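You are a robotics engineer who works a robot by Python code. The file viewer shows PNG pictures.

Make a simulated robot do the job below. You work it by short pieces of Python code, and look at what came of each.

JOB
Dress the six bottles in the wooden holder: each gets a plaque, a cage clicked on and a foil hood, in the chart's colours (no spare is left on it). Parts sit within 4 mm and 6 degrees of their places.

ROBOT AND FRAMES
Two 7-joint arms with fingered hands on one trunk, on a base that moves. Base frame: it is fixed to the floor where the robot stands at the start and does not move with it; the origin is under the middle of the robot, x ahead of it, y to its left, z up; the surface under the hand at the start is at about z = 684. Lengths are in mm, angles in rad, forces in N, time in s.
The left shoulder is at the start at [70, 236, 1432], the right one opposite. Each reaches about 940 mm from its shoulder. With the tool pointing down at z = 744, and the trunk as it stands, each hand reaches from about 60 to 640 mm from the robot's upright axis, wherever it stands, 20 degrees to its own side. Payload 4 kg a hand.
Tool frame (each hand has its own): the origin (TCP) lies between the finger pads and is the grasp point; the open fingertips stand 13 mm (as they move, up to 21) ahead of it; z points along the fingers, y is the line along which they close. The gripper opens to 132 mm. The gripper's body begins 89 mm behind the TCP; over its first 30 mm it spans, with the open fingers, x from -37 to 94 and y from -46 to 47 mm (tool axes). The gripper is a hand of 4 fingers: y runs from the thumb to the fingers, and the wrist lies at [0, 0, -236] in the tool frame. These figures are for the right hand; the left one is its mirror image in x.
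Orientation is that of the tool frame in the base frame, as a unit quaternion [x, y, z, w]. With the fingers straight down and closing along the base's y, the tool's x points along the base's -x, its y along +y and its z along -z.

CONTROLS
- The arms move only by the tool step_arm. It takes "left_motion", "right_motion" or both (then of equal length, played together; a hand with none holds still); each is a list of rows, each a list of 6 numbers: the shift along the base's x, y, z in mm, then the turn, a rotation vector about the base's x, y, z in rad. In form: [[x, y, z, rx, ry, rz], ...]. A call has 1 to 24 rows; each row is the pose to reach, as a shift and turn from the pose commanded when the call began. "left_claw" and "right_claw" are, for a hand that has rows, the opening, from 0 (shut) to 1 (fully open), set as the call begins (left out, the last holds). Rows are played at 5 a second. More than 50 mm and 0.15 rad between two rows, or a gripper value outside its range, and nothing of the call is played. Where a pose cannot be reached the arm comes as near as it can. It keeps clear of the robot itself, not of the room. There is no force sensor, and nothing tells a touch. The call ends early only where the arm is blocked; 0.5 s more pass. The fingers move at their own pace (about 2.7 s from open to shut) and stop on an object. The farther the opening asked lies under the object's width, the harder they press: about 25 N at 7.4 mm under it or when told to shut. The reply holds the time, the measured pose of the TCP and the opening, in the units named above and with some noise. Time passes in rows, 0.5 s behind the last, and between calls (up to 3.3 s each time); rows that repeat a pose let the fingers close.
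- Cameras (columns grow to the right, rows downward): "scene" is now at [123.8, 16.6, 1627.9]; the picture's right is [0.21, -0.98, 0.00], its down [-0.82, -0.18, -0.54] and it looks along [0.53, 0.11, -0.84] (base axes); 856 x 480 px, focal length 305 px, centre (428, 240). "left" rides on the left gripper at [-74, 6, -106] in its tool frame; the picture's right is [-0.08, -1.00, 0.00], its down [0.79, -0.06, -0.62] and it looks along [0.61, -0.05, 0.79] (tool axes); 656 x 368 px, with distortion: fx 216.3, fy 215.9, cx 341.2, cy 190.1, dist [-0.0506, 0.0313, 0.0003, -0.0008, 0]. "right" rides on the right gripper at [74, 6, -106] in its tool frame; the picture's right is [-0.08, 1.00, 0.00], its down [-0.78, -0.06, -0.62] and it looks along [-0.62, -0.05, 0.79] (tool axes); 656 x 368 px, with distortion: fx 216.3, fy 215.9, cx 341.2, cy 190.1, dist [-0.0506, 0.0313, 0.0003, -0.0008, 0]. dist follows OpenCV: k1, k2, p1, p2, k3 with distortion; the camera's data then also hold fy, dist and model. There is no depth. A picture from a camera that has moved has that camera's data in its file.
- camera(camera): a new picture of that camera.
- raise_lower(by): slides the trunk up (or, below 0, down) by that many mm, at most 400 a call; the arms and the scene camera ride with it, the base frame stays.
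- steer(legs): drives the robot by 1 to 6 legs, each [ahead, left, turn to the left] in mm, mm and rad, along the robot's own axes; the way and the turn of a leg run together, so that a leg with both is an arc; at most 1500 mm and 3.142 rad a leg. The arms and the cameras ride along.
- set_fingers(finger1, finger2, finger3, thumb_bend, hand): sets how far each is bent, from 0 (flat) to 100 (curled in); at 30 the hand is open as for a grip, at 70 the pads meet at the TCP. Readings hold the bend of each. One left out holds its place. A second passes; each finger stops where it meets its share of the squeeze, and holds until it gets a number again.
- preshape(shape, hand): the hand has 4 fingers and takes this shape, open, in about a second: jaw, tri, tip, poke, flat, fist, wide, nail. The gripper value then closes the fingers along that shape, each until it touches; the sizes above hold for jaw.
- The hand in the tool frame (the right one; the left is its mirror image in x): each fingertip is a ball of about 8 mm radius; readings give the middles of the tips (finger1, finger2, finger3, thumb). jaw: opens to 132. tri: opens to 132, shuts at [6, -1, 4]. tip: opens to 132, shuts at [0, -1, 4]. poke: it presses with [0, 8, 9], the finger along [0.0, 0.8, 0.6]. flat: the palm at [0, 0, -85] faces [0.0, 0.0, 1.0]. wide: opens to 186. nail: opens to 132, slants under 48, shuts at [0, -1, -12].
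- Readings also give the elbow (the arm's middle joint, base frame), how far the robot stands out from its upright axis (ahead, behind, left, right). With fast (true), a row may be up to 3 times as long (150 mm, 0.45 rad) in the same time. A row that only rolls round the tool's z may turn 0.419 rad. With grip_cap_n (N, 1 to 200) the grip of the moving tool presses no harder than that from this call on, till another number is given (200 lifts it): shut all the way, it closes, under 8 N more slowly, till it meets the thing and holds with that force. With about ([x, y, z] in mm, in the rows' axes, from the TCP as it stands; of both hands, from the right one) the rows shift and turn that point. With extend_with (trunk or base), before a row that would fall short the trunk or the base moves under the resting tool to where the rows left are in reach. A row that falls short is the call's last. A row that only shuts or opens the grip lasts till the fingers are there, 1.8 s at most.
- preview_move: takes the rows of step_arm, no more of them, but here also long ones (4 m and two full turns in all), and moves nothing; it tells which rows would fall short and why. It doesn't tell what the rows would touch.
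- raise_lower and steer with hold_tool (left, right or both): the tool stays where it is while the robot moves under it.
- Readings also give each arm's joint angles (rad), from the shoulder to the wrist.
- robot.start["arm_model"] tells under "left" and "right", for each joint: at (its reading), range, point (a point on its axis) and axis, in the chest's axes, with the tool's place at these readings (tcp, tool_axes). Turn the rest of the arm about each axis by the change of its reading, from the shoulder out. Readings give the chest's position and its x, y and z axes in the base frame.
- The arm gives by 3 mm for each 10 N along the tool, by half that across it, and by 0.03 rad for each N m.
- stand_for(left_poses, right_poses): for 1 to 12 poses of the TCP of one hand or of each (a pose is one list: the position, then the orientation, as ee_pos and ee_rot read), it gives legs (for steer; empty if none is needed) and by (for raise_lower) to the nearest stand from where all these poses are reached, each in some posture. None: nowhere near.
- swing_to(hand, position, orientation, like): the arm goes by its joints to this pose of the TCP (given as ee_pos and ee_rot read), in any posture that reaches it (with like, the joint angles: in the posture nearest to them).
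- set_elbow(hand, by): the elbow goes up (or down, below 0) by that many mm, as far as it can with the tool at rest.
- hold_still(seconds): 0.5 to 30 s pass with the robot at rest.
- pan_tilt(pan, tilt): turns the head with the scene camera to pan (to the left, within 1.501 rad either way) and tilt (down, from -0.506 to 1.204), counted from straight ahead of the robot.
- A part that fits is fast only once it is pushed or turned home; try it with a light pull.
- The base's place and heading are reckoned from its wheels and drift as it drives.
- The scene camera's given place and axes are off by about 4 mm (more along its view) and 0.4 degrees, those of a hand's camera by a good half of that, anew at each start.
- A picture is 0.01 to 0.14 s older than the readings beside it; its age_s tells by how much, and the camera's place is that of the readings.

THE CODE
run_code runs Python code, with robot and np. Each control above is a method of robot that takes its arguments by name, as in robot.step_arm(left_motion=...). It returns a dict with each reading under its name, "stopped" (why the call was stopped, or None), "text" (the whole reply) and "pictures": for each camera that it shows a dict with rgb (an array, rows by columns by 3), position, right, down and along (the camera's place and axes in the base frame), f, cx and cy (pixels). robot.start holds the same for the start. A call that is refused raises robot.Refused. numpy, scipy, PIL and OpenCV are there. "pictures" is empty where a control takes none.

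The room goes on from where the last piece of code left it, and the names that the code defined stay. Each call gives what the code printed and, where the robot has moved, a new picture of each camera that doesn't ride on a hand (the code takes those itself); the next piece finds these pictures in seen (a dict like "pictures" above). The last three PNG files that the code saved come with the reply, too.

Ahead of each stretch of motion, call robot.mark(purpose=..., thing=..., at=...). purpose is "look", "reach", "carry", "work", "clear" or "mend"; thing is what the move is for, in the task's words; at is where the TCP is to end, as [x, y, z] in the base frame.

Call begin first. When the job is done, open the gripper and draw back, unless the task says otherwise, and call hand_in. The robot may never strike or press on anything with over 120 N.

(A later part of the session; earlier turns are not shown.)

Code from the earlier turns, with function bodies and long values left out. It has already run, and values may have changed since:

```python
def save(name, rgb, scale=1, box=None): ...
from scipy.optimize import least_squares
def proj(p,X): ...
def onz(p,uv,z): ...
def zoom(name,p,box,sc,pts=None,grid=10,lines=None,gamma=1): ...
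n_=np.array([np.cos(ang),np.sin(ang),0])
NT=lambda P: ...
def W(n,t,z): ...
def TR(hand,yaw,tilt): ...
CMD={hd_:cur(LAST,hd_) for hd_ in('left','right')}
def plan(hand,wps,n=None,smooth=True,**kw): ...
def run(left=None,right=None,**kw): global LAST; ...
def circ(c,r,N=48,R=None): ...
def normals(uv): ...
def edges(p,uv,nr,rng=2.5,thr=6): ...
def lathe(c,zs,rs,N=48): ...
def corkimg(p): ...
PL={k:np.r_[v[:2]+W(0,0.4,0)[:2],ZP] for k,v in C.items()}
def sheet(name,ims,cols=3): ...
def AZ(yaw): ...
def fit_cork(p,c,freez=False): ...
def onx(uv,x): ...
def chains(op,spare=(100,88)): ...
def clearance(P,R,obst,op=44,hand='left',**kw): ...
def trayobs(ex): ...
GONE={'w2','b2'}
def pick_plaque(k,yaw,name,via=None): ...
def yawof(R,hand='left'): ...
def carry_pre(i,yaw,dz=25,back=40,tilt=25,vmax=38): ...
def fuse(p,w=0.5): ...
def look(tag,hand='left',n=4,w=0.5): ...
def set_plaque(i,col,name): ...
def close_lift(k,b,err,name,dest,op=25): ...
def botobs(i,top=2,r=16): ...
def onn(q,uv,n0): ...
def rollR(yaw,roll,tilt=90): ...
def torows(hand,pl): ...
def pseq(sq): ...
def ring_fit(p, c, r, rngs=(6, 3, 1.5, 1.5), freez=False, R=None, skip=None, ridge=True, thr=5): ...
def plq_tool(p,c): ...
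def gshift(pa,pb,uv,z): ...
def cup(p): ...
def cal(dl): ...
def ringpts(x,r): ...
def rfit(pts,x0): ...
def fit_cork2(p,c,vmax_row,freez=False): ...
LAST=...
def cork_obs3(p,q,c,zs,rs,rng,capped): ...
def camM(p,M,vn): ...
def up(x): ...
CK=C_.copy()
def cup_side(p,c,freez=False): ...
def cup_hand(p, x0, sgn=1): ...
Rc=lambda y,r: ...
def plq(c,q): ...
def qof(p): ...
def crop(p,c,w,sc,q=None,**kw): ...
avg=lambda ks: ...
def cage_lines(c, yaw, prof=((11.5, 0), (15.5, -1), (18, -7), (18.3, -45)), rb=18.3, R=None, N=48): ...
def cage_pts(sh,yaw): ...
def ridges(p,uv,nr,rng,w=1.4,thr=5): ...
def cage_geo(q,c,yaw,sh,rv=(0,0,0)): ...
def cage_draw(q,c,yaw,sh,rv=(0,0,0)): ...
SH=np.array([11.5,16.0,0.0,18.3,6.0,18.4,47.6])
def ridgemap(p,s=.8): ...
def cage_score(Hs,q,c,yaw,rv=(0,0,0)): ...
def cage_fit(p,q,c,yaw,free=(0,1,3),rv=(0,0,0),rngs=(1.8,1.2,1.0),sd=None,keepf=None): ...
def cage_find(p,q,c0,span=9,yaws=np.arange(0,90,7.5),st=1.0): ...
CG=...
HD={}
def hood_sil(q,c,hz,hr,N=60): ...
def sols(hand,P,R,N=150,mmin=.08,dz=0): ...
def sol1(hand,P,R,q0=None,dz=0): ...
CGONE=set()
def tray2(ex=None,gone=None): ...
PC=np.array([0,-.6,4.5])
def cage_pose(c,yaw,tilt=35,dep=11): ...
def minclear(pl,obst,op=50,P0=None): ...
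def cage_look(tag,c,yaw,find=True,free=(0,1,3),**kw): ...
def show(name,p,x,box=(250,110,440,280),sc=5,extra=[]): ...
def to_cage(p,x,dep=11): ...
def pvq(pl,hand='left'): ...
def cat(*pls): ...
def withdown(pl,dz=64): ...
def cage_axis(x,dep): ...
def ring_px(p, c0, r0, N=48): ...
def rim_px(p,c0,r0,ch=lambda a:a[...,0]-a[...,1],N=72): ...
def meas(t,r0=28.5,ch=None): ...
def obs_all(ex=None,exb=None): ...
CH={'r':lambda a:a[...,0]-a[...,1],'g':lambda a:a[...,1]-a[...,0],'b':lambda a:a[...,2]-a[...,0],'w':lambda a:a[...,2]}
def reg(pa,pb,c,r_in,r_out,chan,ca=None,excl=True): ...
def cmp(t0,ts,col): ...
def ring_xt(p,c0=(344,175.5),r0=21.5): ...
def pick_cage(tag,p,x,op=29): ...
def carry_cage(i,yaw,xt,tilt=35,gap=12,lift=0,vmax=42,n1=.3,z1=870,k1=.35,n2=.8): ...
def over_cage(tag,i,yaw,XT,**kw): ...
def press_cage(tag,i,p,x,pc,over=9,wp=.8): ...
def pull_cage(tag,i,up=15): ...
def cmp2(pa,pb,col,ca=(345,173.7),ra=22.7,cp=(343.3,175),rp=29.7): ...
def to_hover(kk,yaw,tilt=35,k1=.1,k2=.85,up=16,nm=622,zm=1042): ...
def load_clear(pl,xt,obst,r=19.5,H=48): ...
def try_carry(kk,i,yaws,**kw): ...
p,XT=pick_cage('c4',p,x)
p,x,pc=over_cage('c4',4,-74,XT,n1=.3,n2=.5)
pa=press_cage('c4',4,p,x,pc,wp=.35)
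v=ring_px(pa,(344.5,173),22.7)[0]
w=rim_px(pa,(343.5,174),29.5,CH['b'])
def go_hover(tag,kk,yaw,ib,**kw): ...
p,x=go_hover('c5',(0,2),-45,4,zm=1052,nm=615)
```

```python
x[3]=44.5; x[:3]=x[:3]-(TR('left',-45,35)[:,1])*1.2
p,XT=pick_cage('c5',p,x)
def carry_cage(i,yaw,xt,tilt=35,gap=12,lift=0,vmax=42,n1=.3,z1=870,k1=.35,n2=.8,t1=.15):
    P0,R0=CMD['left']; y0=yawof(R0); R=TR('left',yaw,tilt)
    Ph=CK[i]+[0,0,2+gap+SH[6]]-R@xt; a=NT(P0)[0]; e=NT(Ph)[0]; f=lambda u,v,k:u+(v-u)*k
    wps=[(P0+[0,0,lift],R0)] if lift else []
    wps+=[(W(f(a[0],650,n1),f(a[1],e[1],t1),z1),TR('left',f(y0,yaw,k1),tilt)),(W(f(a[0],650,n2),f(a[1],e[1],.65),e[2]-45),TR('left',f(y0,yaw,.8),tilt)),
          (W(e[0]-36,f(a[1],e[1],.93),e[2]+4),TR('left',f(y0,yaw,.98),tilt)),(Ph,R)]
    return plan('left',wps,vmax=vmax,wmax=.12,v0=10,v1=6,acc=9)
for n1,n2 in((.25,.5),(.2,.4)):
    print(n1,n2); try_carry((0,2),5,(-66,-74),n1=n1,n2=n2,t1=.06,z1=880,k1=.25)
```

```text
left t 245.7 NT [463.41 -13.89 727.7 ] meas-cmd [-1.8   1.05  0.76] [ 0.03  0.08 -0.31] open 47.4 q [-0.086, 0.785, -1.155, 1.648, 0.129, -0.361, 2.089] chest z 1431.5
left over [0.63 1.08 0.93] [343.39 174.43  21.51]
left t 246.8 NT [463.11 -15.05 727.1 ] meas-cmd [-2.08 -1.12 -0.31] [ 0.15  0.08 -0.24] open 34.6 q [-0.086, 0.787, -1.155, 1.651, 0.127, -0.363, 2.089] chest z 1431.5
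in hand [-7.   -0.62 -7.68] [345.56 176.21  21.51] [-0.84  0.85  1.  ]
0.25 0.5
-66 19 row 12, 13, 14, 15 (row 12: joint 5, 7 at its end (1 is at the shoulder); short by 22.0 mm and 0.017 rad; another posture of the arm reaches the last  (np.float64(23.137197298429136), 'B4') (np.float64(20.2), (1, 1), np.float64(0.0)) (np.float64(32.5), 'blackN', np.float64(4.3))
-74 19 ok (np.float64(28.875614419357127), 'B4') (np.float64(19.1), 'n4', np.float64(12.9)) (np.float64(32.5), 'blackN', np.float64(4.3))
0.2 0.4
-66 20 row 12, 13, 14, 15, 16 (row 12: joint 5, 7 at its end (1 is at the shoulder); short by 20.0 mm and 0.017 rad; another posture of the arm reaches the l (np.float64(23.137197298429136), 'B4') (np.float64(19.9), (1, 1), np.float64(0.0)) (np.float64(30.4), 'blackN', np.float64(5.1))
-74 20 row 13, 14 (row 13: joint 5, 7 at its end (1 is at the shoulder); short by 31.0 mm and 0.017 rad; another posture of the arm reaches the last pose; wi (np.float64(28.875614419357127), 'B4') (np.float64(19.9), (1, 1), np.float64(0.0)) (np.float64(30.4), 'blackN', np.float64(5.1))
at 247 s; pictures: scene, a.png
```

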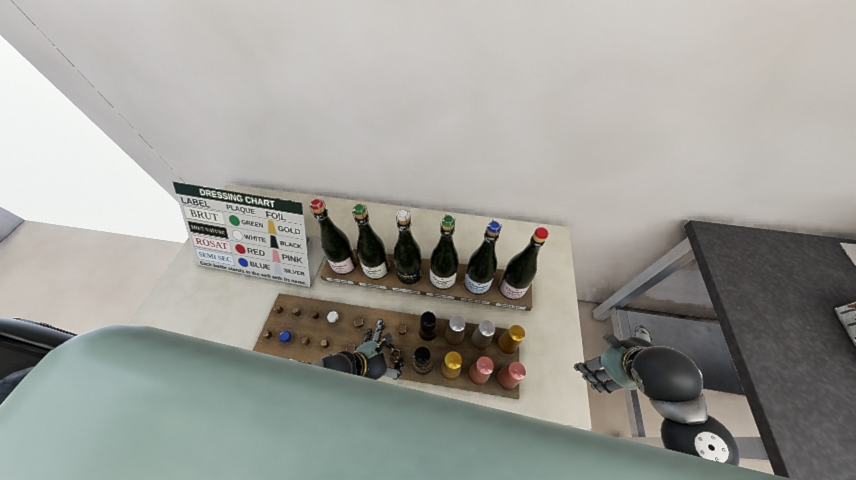

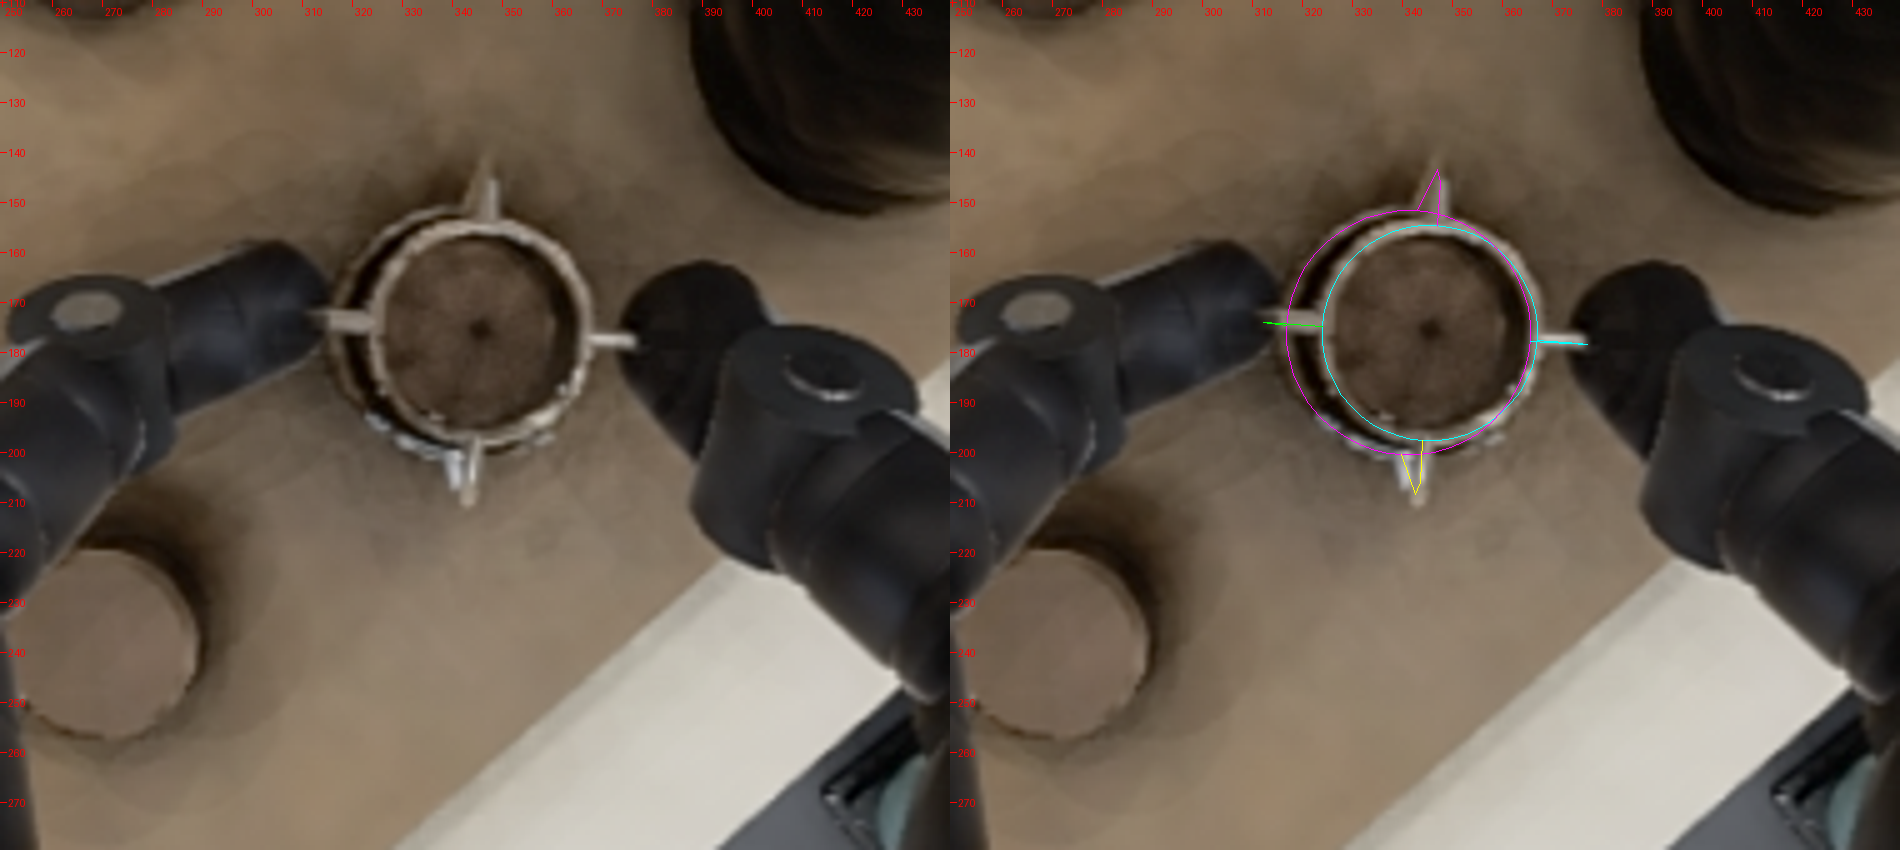

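```python
try_carry((0,2),5,(-80,),n1=.25,n2=.52,t1=.06,z1=880,k1=.3)
p,x,pc=over_cage('c5',5,-80,XT,n1=.25,n2=.52,t1=.06,z1=880,k1=.3)
```

```text
-80 19 ok (np.float64(33.298808375441084), 'B4') (np.float64(16.6), 'n4', np.float64(12.9)) (np.float64(32.4), 'blackN', np.float64(4.3))
left t 251.7 NT [ 728.02 -340.36 1080.  ] meas-cmd [-0.27 -0.85 -0.25] [-0.14 -0.14 -0.33] open 34.4 q [1.054, 0.089, -1.037, 1.285, -1.222, -0.405, 2.615] chest z 1432.3
cage [[ 727.34 -341.62 1090.79]] plaque px [339.65 178.4   19.23] expected [339.1  177.03] 19.22284392056477 [[ 727.39 -340.   1021.83]] [[ 728.12 -341.03 1027.73]]
at 252 s; pictures: scene, a.png
```

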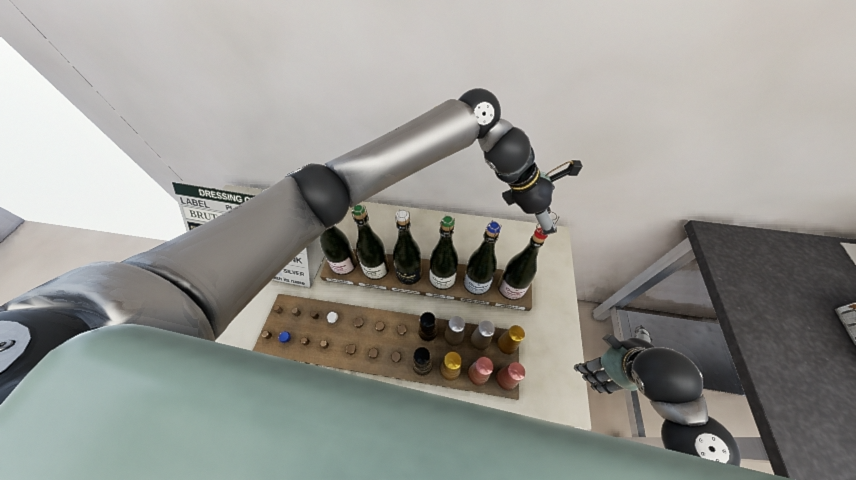

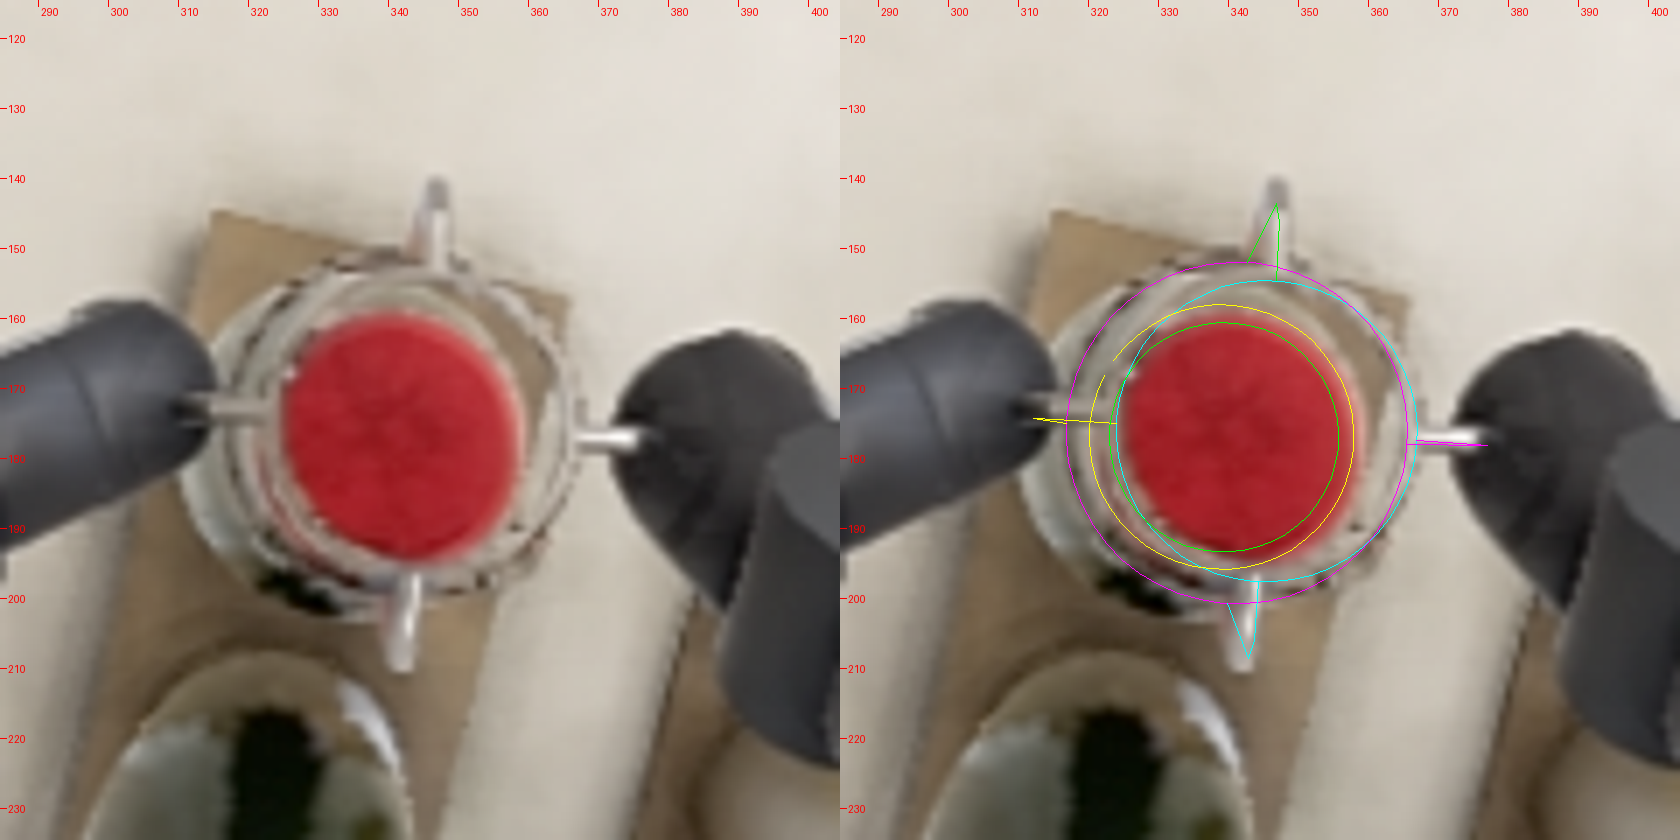

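```python
pa=press_cage('c5',5,p,x,pc,wp=1)
v=ring_px(pa,(344.5,175),22.7)[0]; w=rim_px(pa,(344,175),29.5,CH['r']); print(v,w,v[2]/w[2])
if 0.755<v[2]/w[2]<0.782 and pa['P'][2]<1019.5:
    pb=pull_cage('c5',5,16); cmp2(pa,pb,'r',ca=v[:2],cp=w[:2])
else: zoom('a.png',pa,(285,115,405,235),6,gamma=.75)
```

```text
shift [-0.35  1.58] 59.488093855784655
left t 253.7 NT [ 727.21 -339.12 1017.3 ] meas-cmd [-1.01 -1.42  5.54] [-0.43 -0.39 -0.36] open 34.8 q [0.979, 0.096, -1.105, 1.206, -1.072, -0.384, 2.475] chest z 1431.3
lag 5.966096966742157 Pz 1017.7247410834249
[344.96 174.37  22.36] [345.23 176.51  29.1 ] 0.7684743426270836
left t 255.0 NT [ 728.13 -338.33 1025.5 ] meas-cmd [-0.31 -0.42 -2.26] [ 0.   -0.06 -0.16] open 34.9 q [0.988, 0.098, -1.093, 1.23, -1.103, -0.398, 2.506] chest z 1432.3
lag -1.7806778114559165 Pz 1025.9779663052268
ring 22.353145348832637 rim [345.23 176.51  29.1 ] ratio 0.768 | ring scale 0.9344 plaque 0.9367 hand up 8.2 cage up 0.2 Pz up 8.3
at 255 s; pictures: scene, a.png
```

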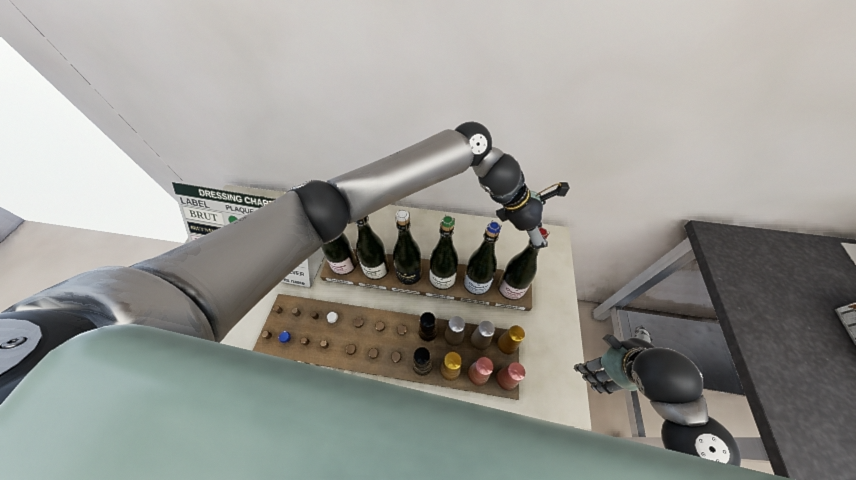

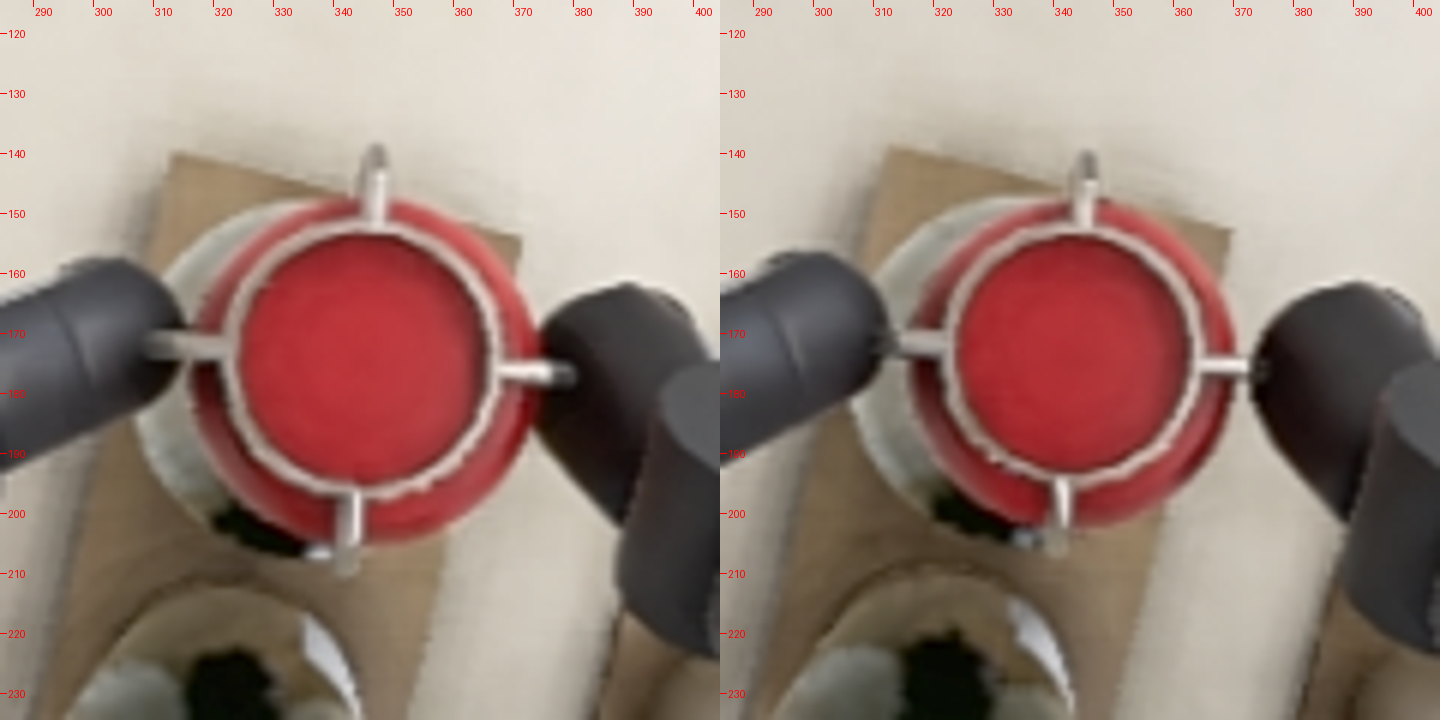

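```python
CGONE.add((0,2)); qn=np.array(LAST['left_joint angles']); HDEP=16
def hood_obs(ex=None,gone=(),dressed=(),exb=None,pegz=790):
    o={k:(v-[0,0,1],11) if k in GONE else (v,16) for k,v in PL.items()}
    for nm,c_ in HD.items():
        if nm==ex: continue
        o[nm]=(np.r_[c_[:2],pegz],18) if nm in gone else (np.r_[c_[:2],812],22.5)
    o['board']=(W(500,0,704),900)
    for j in range(6):
        o['b%d'%j]=(np.r_[CK[j][:2],900],44)
        if j!=exb: o['n%d'%j]=(CK[j]+[0,0,9],24) if j in dressed else (CK[j]+[0,0,4],20)
    return o
seq=['goldF','pink2','silver2','pink1','blackF','goldN']
for tilt in(35,45,52):
    print('tilt',tilt)
    for m,nm in enumerate(seq):
        s=''
        for yaw in(-40,-50,-60,-70,-80,-90,-100):
            P,R=cage_pose(np.r_[HD[nm][:2],811],yaw,tilt,HDEP); q1,e1,m1,_=sol1('left',P,R); q2,e2,m2,_=sol1('left',P+[0,0,130],R)
            s+=' | %d: %s %s c%3.0f'%(yaw,'%.2f'%m1 if e1<1.5 else ' -- ','%.2f'%m2 if e2<1.5 else ' -- ',clearance(P,R,hood_obs(nm,seq[:m]),op=54,spare=(100,88,78))[0])
        print('%8s'%nm,s)
    for i in range(6):
        s=''
        for yaw in(-40,-50,-60,-70,-80,-90,-100):
            P,R=cage_pose(CK[i]+[0,0,7],yaw,tilt,HDEP); q1,e1,m1,_=sol1('left',P,R,qn); q2,e2,m2,_=sol1('left',P+[0,0,132],R,qn)
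            s+=' | %d: %s %s c%3.0f'%(yaw,'%.2f'%m1 if e1<1.5 else ' -- ','%.2f'%m2 if e2<1.5 else ' -- ',clearance(P-[0,0,3],R,hood_obs(dressed=range(6),exb=i),op=54,spare=(100,88,78))[0])
        print('%8d'%i,s)
```

```text
tilt 35
   goldF  | -40: 0.48 0.53 c-16 | -50: 0.52 0.54 c -7 | -60: 0.54 0.54 c  2 | -70: 0.56 0.55 c  8 | -80: 0.56 0.55 c  9 | -90: 0.54 0.55 c 14 | -100: 0.50 0.57 c 20
   pink2  | -40: 0.50 0.55 c-13 | -50: 0.56 0.61 c -5 | -60: 0.60 0.59 c -7 | -70: 0.62 0.61 c -7 | -80: 0.62 0.61 c  2 | -90: 0.61 0.55 c -2 | -100: 0.59 0.55 c-12
 silver2  | -40: 0.67 0.56 c-15 | -50: 0.71 0.56 c -7 | -60: 0.73 0.60 c  2 | -70: 0.75 0.58 c 10 | -80: 0.76 0.55 c 12 | -90: 0.76 0.55 c 17 | -100: 0.72 0.60 c 23
   pink1  | -40: 0.70 0.48 c-14 | -50: 0.76 0.43 c -6 | -60: 0.79 0.42 c -5 | -70: 0.81 0.45 c -6 | -80: 0.82 0.48 c  3 | -90: 0.82 0.53 c -4 | -100: 0.81 0.58 c-12
  blackF  | -40: 0.74 0.35 c 21 | -50: 0.76 0.38 c 15 | -60: 0.80 0.41 c 10 | -70: 0.85 0.46 c  9 | -80: 0.88 0.51 c 11 | -90: 0.84 0.57 c 16 | -100: 0.79 0.64 c 22
   goldN  | -40: 0.71 0.31 c-16 | -50: 0.69 0.29 c -8 | -60: 0.70 0.30 c  0 | -70: 0.72 0.32 c-10 | -80: 0.76 0.36 c-11 | -90: 0.80 0.40 c -8 | -100: 0.83 0.45 c-21
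       0  | -40: 0.39 0.13 c 54 | -50: 0.49 0.29 c 59 | -60: 0.62 0.43 c 65 | -70: 0.61 0.40 c 72 | -80: 0.56 0.36 c 78 | -90: 0.50 0.31 c 84 | -100: 0.44 0.27 c 78
       1  | -40: 0.26  --  c -5 | -50: 0.36 0.07 c  5 | -60: 0.46 0.23 c 13 | -70: 0.58 0.39 c 21 | -80: 0.61 0.46 c 29 | -90: 0.57 0.43 c 37 | -100: 0.53 0.40 c 40
       2  | -40: 0.15  --  c -4 | -50: 0.24  --  c  5 | -60: 0.33 0.03 c 14 | -70: 0.43 0.19 c 21 | -80: 0.55 0.34 c 29 | -90: 0.60 0.50 c 37 | -100: 0.58 0.49 c 40
       3  | -40: 0.16  --  c -4 | -50: 0.18  --  c  5 | -60: 0.25  --  c 14 | -70: 0.34 0.04 c 21 | -80: 0.44 0.19 c 29 | -90: 0.55 0.34 c 37 | -100: 0.59 0.49 c 40
       4  | -40: 0.31 0.25 c -5 | -50: 0.23  --  c  4 | -60: 0.28  --  c 13 | -70: 0.32  --  c 21 | -80: 0.39 0.12 c 29 | -90: 0.49 0.26 c 37 | -100: 0.57 0.40 c 40
       5  | -40: 0.29 0.10 c -3 | -50: 0.29 0.01 c  5 | -60: 0.37  --  c 14 | -70: 0.38 0.03 c 22 | -80: 0.43 0.15 c 30 | -90: 0.49 0.26 c 37 | -100: 0.44 0.38 c 40
tilt 45
   goldF  | -40: 0.51 0.59 c-18 | -50: 0.56 0.65 c-13 | -60: 0.60 0.68 c -6 | -70: 0.62 0.69 c  2 | -80: 0.62 0.72 c  8 | -90: 0.60 0.73 c 14 | -100: 0.55 0.71 c 22
   pink2  | -40: 0.51 0.50 c-18 | -50: 0.59 0.62 c-12 | -60: 0.64 0.58 c -7 | -70: 0.68 0.58 c -7 | -80: 0.69 0.62 c  0 | -90: 0.68 0.68 c -4 | -100: 0.65 0.74 c-16
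 silver2  | -40: 0.70 0.56 c-18 | -50: 0.75 0.55 c-13 | -60: 0.79 0.57 c -6 | -70: 0.81 0.62 c  2 | -80: 0.82 0.68 c 10 | -90: 0.80 0.73 c 18 | -100: 0.76 0.74 c 23
   pink1  | -40: 0.71 0.48 c-18 | -50: 0.79 0.44 c-13 | -60: 0.84 0.43 c -5 | -70: 0.86 0.44 c -6 | -80: 0.88 0.48 c  2 | -90: 0.88 0.53 c -6 | -100: 0.85 0.60 c-16
  blackF  | -40: 0.79 0.36 c 12 | -50: 0.81 0.39 c  7 | -60: 0.85 0.43 c  5 | -70: 0.91 0.49 c  5 | -80: 0.98 0.55 c 10 | -90: 0.92 0.63 c 16 | -100: 0.86 0.72 c 23
   goldN  | -40: 0.77 0.34 c-18 | -50: 0.75 0.32 c-13 | -60: 0.75 0.32 c -7 | -70: 0.77 0.34 c -8 | -80: 0.81 0.39 c -8 | -90: 0.87 0.44 c -8 | -100: 0.91 0.50 c-22
       0  | -40: 0.53 0.26 c 54 | -50: 0.60 0.38 c 59 | -60: 0.69 0.53 c 65 | -70: 0.71 0.51 c 72 | -80: 0.65 0.44 c 78 | -90: 0.58 0.38 c 84 | -100: 0.34 0.22 c 79
       1  | -40: 0.45 0.07 c -9 | -50: 0.51 0.21 c -4 | -60: 0.58 0.33 c  2 | -70: 0.67 0.47 c  9 | -80: 0.70 0.55 c 15 | -90: 0.65 0.51 c 22 | -100: 0.59 0.46 c 24
       2  | -40: 0.43  --  c -9 | -50: 0.44 0.04 c -4 | -60: 0.49 0.17 c  2 | -70: 0.56 0.30 c  9 | -80: 0.65 0.43 c 15 | -90: 0.68 0.57 c 22 | -100: 0.65 0.56 c 24
       3  | -40: 0.55  --  c -9 | -50: 0.45  --  c -4 | -60: 0.45 0.05 c  2 | -70: 0.49 0.18 c  9 | -80: 0.56 0.30 c 15 | -90: 0.65 0.43 c 22 | -100: 0.67 0.56 c 24
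       4  | -40: 0.59  --  c -9 | -50: 0.60  --  c -4 | -60: 0.51 0.01 c  2 | -70: 0.49 0.13 c  9 | -80: 0.53 0.24 c 15 | -90: 0.59 0.36 c 22 | -100: 0.66 0.47 c 24
       5  | -40: 0.45 0.19 c -8 | -50: 0.46 0.06 c -3 | -60: 0.51 0.15 c  3 | -70: 0.57 0.19 c  9 | -80: 0.56 0.26 c 15 | -90: 0.59 0.35 c 22 | -100: 0.53 0.45 c 24
tilt 52
   goldF  | -40: 0.50 0.60 c-23 | -50: 0.58 0.69 c-16 | -60: 0.62 0.72 c-11 | -70: 0.65 0.75 c -5 | -80: 0.65 0.77 c  2 | -90: 0.62 0.77 c  9 | -100: 0.56 0.75 c 16
   pink2  | -40: 0.51 0.55 c-21 | -50: 0.60 0.63 c-15 | -60: 0.66 0.60 c-11 | -70: 0.70 0.60 c -6 | -80: 0.71 0.63 c  0 | -90: 0.70 0.69 c -6 | -100: 0.67 0.77 c-18
 silver2  | -40: 0.70 0.59 c-23 | -50: 0.76 0.57 c-15 | -60: 0.81 0.58 c-11 | -70: 0.83 0.63 c -5 | -80: 0.83 0.70 c  2 | -90: 0.82 0.78 c 10 | -100: 0.76 0.81 c 17
   pink1  | -40: 0.71 0.51 c-22 | -50: 0.79 0.47 c-15 | -60: 0.85 0.45 c-11 | -70: 0.89 0.47 c -5 | -80: 0.90 0.51 c  1 | -90: 0.90 0.56 c -7 | -100: 0.87 0.64 c-18
  blackF  | -40: 0.85 0.40 c  6 | -50: 0.87 0.42 c  2 | -60: 0.91 0.47 c  0 | -70: 0.97 0.53 c  3 | -80: 1.04 0.60 c  9 | -90: 0.97 0.69 c 17 | -100: 0.91 0.78 c 24
   goldN  | -40: 0.83 0.38 c-23 | -50: 0.81 0.36 c-17 | -60: 0.81 0.36 c-11 | -70: 0.83 0.39 c -6 | -80: 0.88 0.43 c -6 | -90: 0.94 0.49 c-10 | -100: 0.95 0.56 c-23
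       0  | -40: 0.62 0.36 c 54 | -50: 0.66 0.46 c 59 | -60: 0.74 0.55 c 65 | -70: 0.78 0.60 c 72 | -80: 0.72 0.51 c 78 | -90: 0.54 0.43 c 84 | -100: 0.26 0.14 c 79
       1  | -40: 0.57 0.20 c-11 | -50: 0.60 0.31 c -9 | -60: 0.65 0.41 c -6 | -70: 0.73 0.52 c -1 | -80: 0.76 0.62 c  4 | -90: 0.71 0.57 c 11 | -100: 0.61 0.51 c 12
       2  | -40: 0.54 0.07 c-10 | -50: 0.57 0.18 c -9 | -60: 0.59 0.28 c -6 | -70: 0.64 0.38 c -1 | -80: 0.71 0.49 c  4 | -90: 0.74 0.62 c 11 | -100: 0.70 0.61 c 12
       3  | -40: 0.55 0.01 c-10 | -50: 0.61 0.10 c -9 | -60: 0.58 0.19 c -6 | -70: 0.59 0.29 c -1 | -80: 0.64 0.38 c  4 | -90: 0.71 0.49 c 11 | -100: 0.72 0.61 c 12
       4  | -40: 0.66 0.29 c-11 | -50: 0.71 0.16 c-10 | -60: 0.63 0.19 c -6 | -70: 0.60 0.25 c -1 | -80: 0.61 0.33 c  4 | -90: 0.66 0.43 c 11 | -100: 0.72 0.53 c 12
       5  | -40: 0.53 0.36 c-10 | -50: 0.55 0.35 c -9 | -60: 0.59 0.34 c -5 | -70: 0.63 0.32 c -1 | -80: 0.64 0.36 c  5 | -90: 0.64 0.43 c 12 | -100: 0.56 0.51 c 12
at 255 s; pictures: none, as the robot has not moved
```

```python
HGONE=[]; DRESSED=[]; PEGZ=790; HTOP=811.
def hood_hover(tag,nm,yaw,ib,tilt=35,up=16,zm=1052,nm_=612,op=58,go=True,h=26,kt=.12,z3=900):
    P0,R0=CMD['left']; y0=yawof(R0); Pg,Rg=cage_pose(np.r_[HD[nm][:2],HTOP],yaw,tilt,HDEP); a=NT(P0)[0]; e=NT(Pg)[0]; f=lambda u,v,k:u+(v-u)*k
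    wps=[(P0+[0,0,up],R0),(P0+[0,0,up+22]-n_*32,R0),(W(nm_,f(a[1],e[1],kt),zm),TR('left',f(y0,yaw,.3),tilt)),(W(f(e[0],nm_,.12),f(a[1],e[1],.93),z3),TR('left',f(y0,yaw,.9),tilt)),(Pg+[0,0,h],Rg)]
    pl=plan('left',wps,vmax=46,v0=8,v1=7,acc=10)
    mc=minclear(pl,hood_obs(nm,HGONE,DRESSED,ib,PEGZ),op); m2=minclear((pl[0][2:],pl[1][2:]),hood_obs(None,HGONE,DRESSED,None,PEGZ),op); cg=clearance(Pg,Rg,hood_obs(nm,HGONE,DRESSED,None,PEGZ),op=op,spare=(100,88,78)); r_=pvq(withdown(pl,h)); print(mc,m2,cg,len(pl[0]),r_)
    if not go or r_!='ok' or mc[0]<9 or m2[0]<4 or cg[0]<4: return None
    robot.mark(purpose='reach',thing=nm.rstrip('FN12')+' foil hood',at=[float(v) for v in Pg])
    if not run(left=pl,left_claw=op/132): return None
    p=look(tag+'hover',n=6); return p
p=hood_hover('h3','goldF',-94,5)
if p: zoom('a.png',p,(230,80,460,290),5,gamma=.75,lines=[proj(p['q'],circ(np.r_[HD['goldF'][:2],HTOP-2],21.5))])
```

```text
(np.float64(22.3), 'b5', np.float64(7.9)) (np.float64(8.6), 'goldF', np.float64(10.0)) (np.float64(14.43794514776483), 'pink2') 13 ok
left t 258.1 NT [ 547.53 -332.01  825.  ] meas-cmd [-2.54  0.51  0.31] [ 0.21  0.08 -0.21] open 57.4 q [0.621, 0.161, -1.347, 1.272, -0.735, -0.384, 2.093] chest z 1431.5
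at 258 s; pictures: scene, a.png
```

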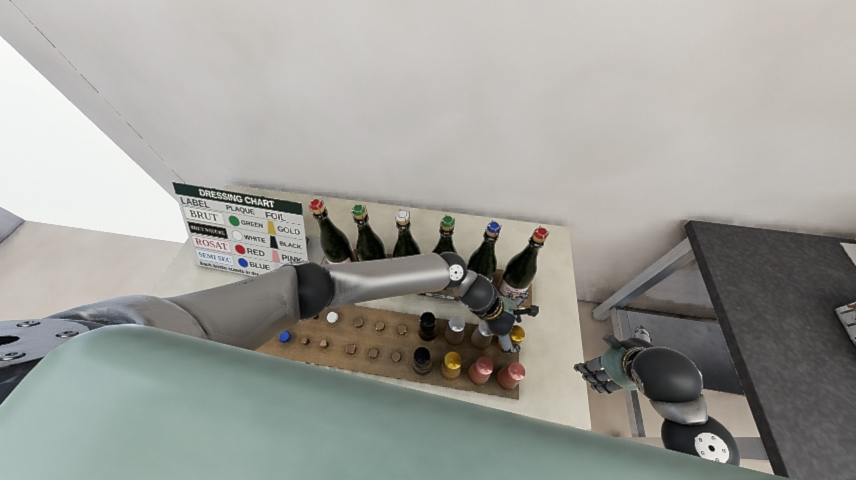

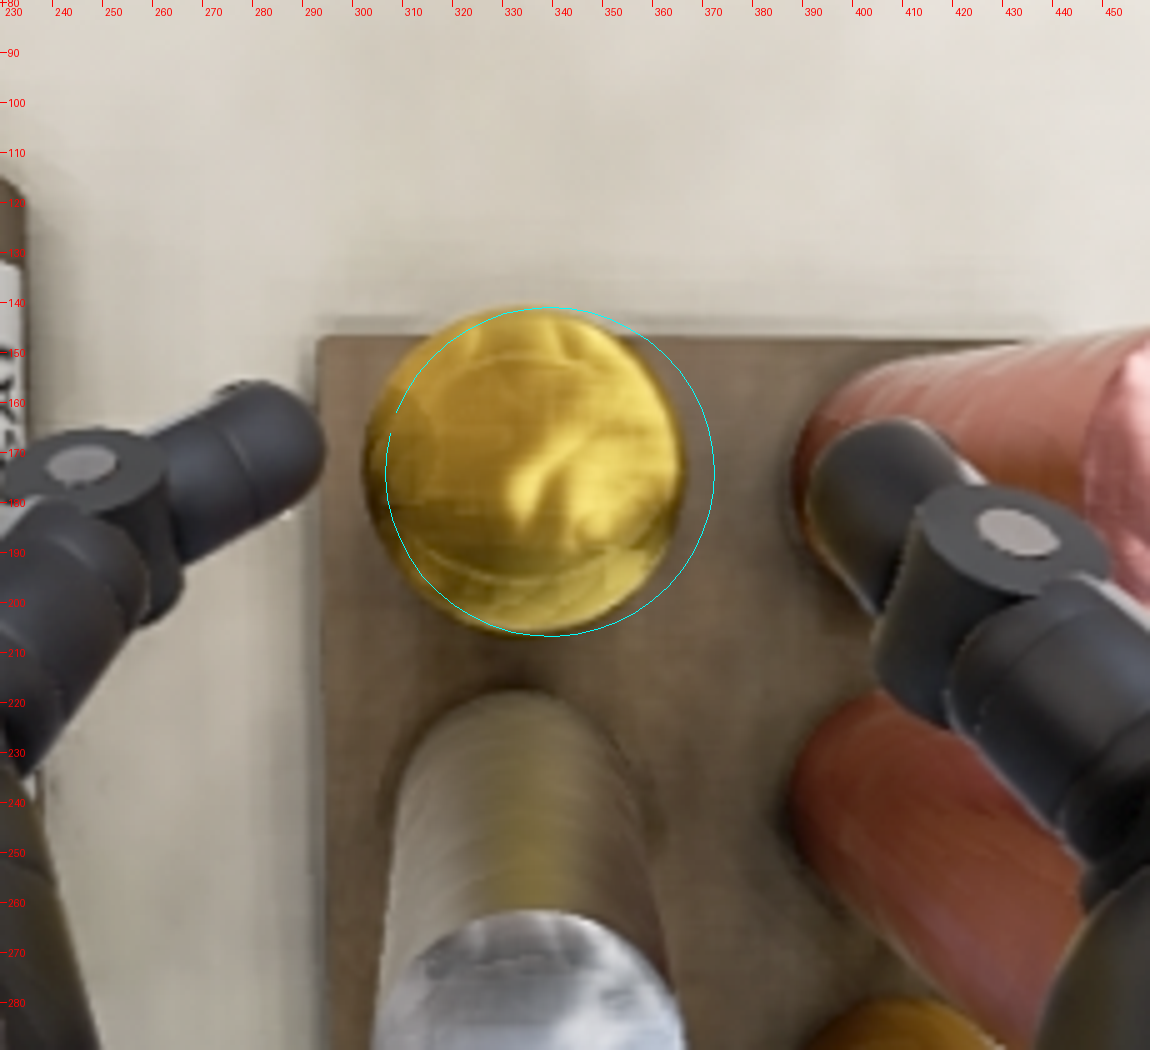

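```python
def top_px(p,c0,r0,N=72,rngs=(4,2,1.2),mask=None):
    v=np.array([c0[0],c0[1],r0],float); a=np.linspace(0,2*np.pi,N,endpoint=False); nr=np.c_[np.cos(a),np.sin(a)]
    for g in rngs:
        e,ok=edges(p,v[:2]+nr*v[2],nr,g,thr=10)
        if mask is not None: ok&=mask(nr)
        s_=least_squares(lambda v:(np.linalg.norm(e-v[:2],axis=1)-v[2])[ok]/.3,v,loss='cauchy'); v=s_.x
    return v,np.median(np.abs(s_.fun))*.3,ok.sum()
v1,e,n=top_px(p,(334.5,173.5),32.2); print(v1,e,n); p1=p
c=onz(p['q'],v1[:2],806)[0]; c[2]=HTOP; print(NT(c))
d=c-[0,0,HDEP]-(p['P']+p['R']@PC); print(NT(d)); d[:2]*=.75
P0,R0=CMD['left']; run(left=plan('left',[(P0+d*[.85,.85,.35],R0),(P0+d,R0)],vmax=14,v0=10,v1=6,acc=6))
p=look('h3down',n=6); v2,e,n=top_px(p,(343,174),39); print(v2,e,n)
dz=p1['q']['position'][2]-p['q']['position'][2]; d2=dz*v1[2]/(v2[2]-v1[2]); print('dz',dz,'dist',d2,'edge z',p['q']['position'][2]-d2,'r',v2[2]*d2/216.1)
zoom('a.png',p,(230,80,460,290),5,gamma=.75,lines=[v2[:2]+circ([0,0,0],v2[2])[:,:2]])
save('b.png',p['rgb'],2)
```

```text
[334.56 173.29  32.59] 0.07968446245766359 59
[[ 552.41 -336.32  811.  ]]
[[  5.42  -0.83 -26.28]]
left t 259.1 NT [ 553.26 -334.21  798.5 ] meas-cmd [-0.53 -0.6   0.09] [ 0.12  0.15 -0.24] open 57.4 q [0.613, 0.12, -1.36, 1.154, -0.695, -0.328, 2.028] chest z 1431.4
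[344.07 175.07  37.73] 0.27656575804153505 55
dz 25.817299883718647 dist 163.68670257730236 edge z 761.038569378808 r 28.577764304424235
at 259 s; pictures: scene, a.png, b.png
```

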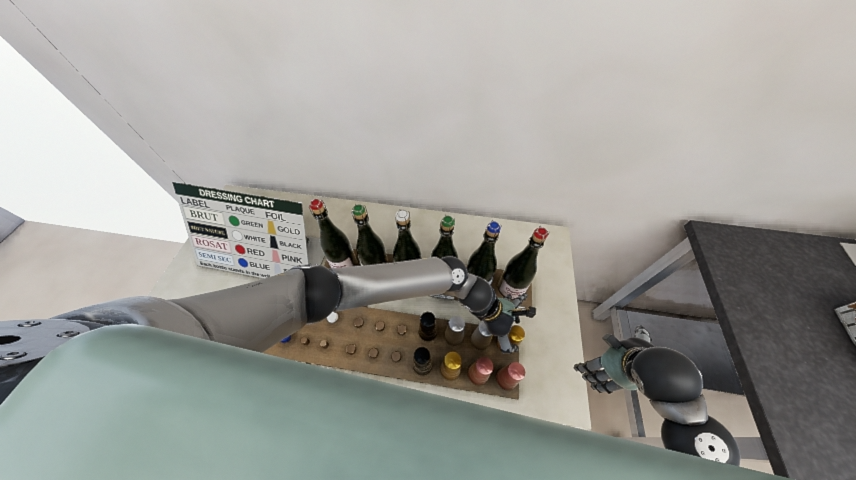

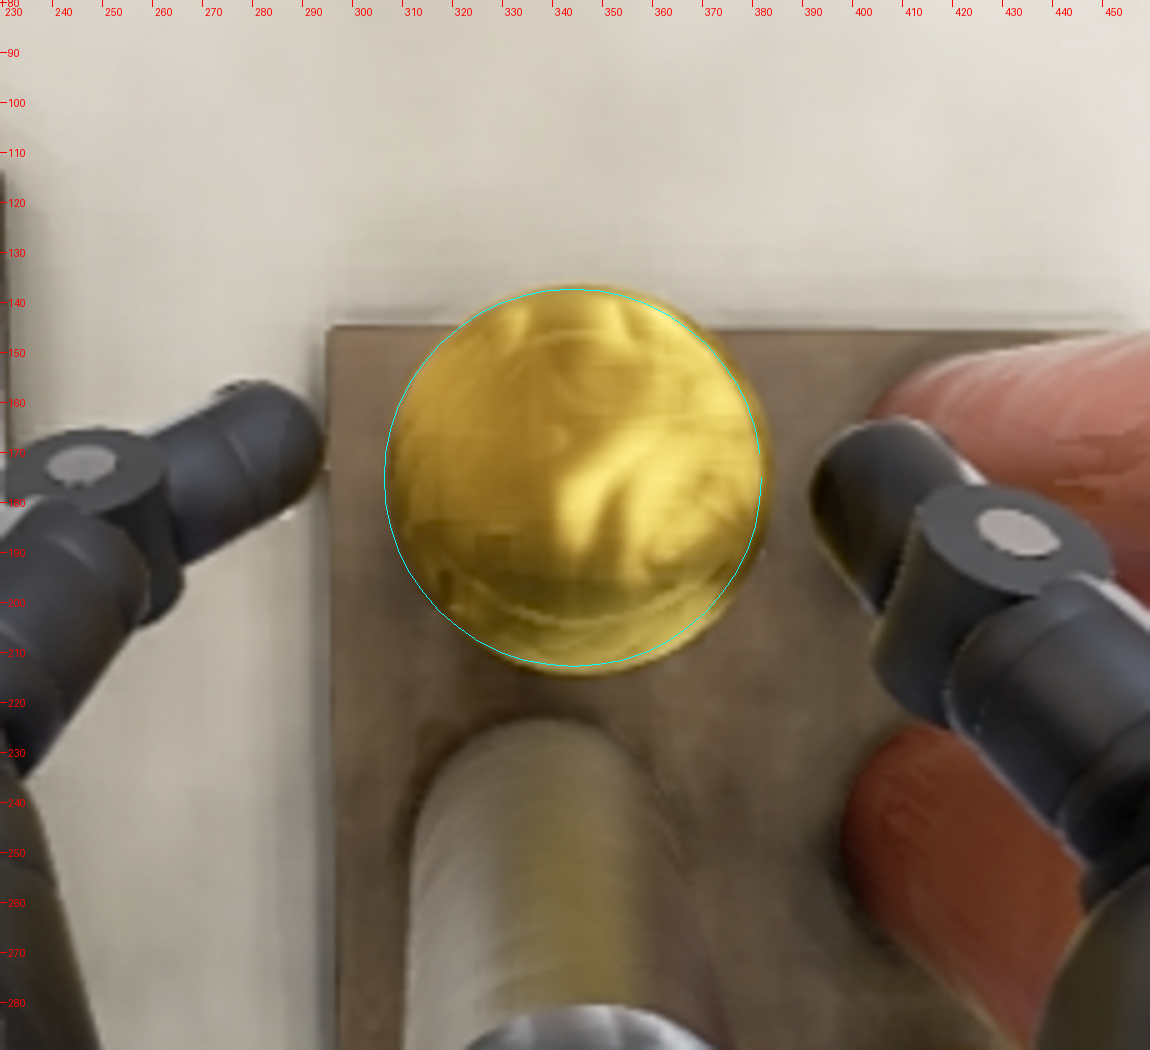

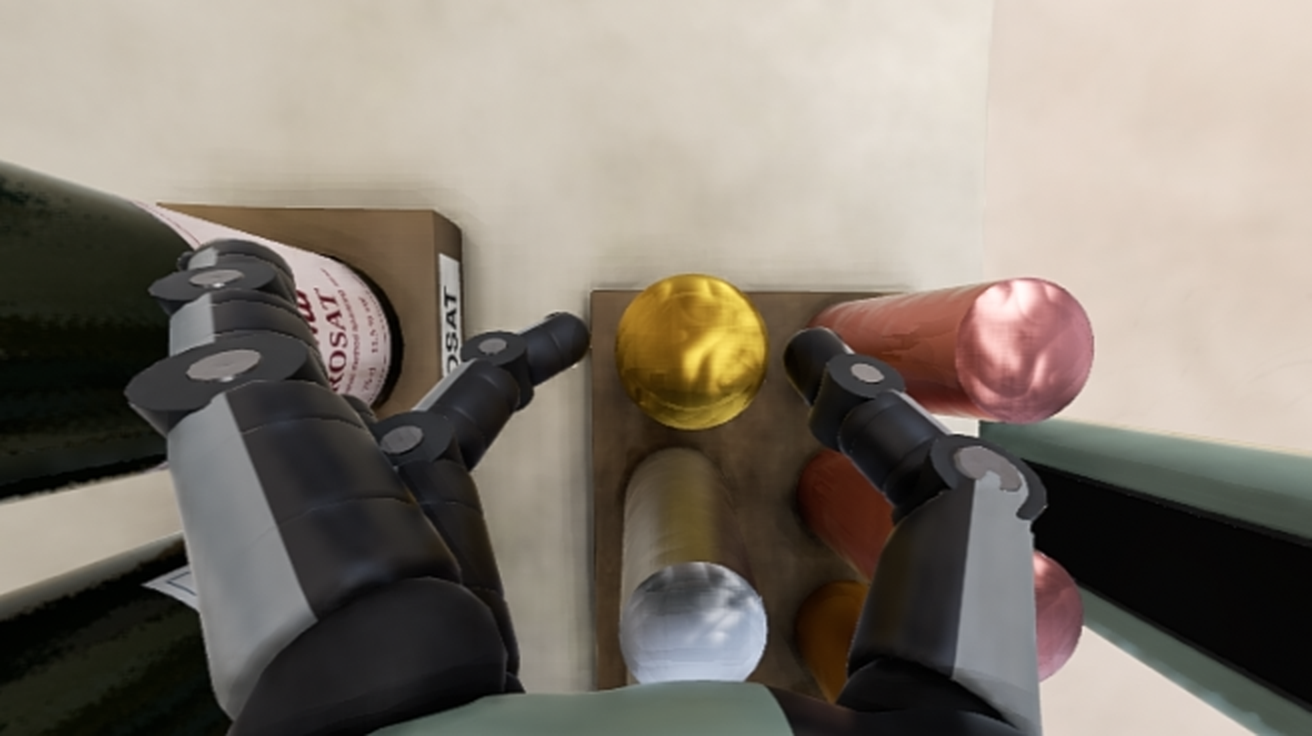

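```python
p2=p
v2,e,n=top_px(p2,(345.7,175.5),39,rngs=(1.2,1)); print(v2,e,n)
def hood_model(c,sh): return lathe(c,[0,sh[1],sh[4]],[sh[0],sh[2],sh[3]],64)
def sil_pts(q,c,sh,N=64):
    uv=proj(q,hood_model(c,sh)); from scipy.spatial import ConvexHull
    Hh=uv[ConvexHull(uv).vertices]; Hh=np.r_[Hh,Hh[:1]]; s=np.r_[0,np.cumsum(np.linalg.norm(np.diff(Hh,axis=0),axis=1))]
    ss=np.linspace(0,s[-1],N,endpoint=False); U=np.c_[np.interp(ss,s,Hh[:,0]),np.interp(ss,s,Hh[:,1])]; return U,normals(U)
def sil_res(q,c,sh,e,nr):
    uv=proj(q,hood_model(c,sh)); return (uv@nr.T).max(0)-np.sum(e*nr,1)
nms=['goldF','silver2','pink2']; x=np.r_[np.concatenate([HD[k][:2]+n_[:2]*2 for k in nms]),811,15,5,21.7,26,121]
x[:2]=onz(p2['q'],v2[:2],806)[0][:2]
views=[p1,p2]
def vis(k,U):
    if k=='pink2': return U[:,0]>(445 if U[:,0].max()<530 else 470)
    if k=='silver2': return U[:,1]<335
    return np.ones(len(U),bool)
for g in(4,2.5,1.5,1.2):
    ob=[]
    for p_ in views:
        for j,k in enumerate(nms):
            U,nr=sil_pts(p_['q'],np.r_[x[2*j:2*j+2],x[6]],x[7:]); e,ok=edges(p_,U,nr,g,thr=10); ok&=vis(k,U); ob.append((p_['q'],j,e[ok],nr[ok]))
    f=lambda x:np.r_[np.concatenate([sil_res(q,np.r_[x[2*j:2*j+2],x[6]],x[7:],e,nr) for q,j,e,nr in ob])/.4,(x[7]-15)/1,(x[6]-x[11]-689.5)/.7,(x[8]-5)/2]
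    s_=least_squares(f,x,loss='cauchy'); x=s_.x
print([NT(np.r_[x[2*j:2*j+2],x[6]]) for j in range(3)],x[6:],np.median(np.abs(s_.fun))*.4)
sheet('a.png',[zoom(None,p_,(280,120,560,368),3,gamma=.75,lines=[sil_pts(p_['q'],np.r_[x[2*j:2*j+2],x[6]],x[7:],200)[0] for j in range(3)]+[proj(p_['q'],circ(np.r_[x[2*j:2*j+2],x[6]],x[7])) for j in range(3)]) for p_ in views],2); xh=x.copy()
```

```text
[345.57 175.2   38.86] 0.11750602836345792 63
[array([[ 552.57, -335.46,  808.18]]), array([[ 552.32, -251.57,  808.18]]), array([[ 451.59, -334.85,  808.18]])] [808.18  15.     5.    21.6   29.68 129.07] 0.2875280789076555
at 259 s; pictures: a.png
```

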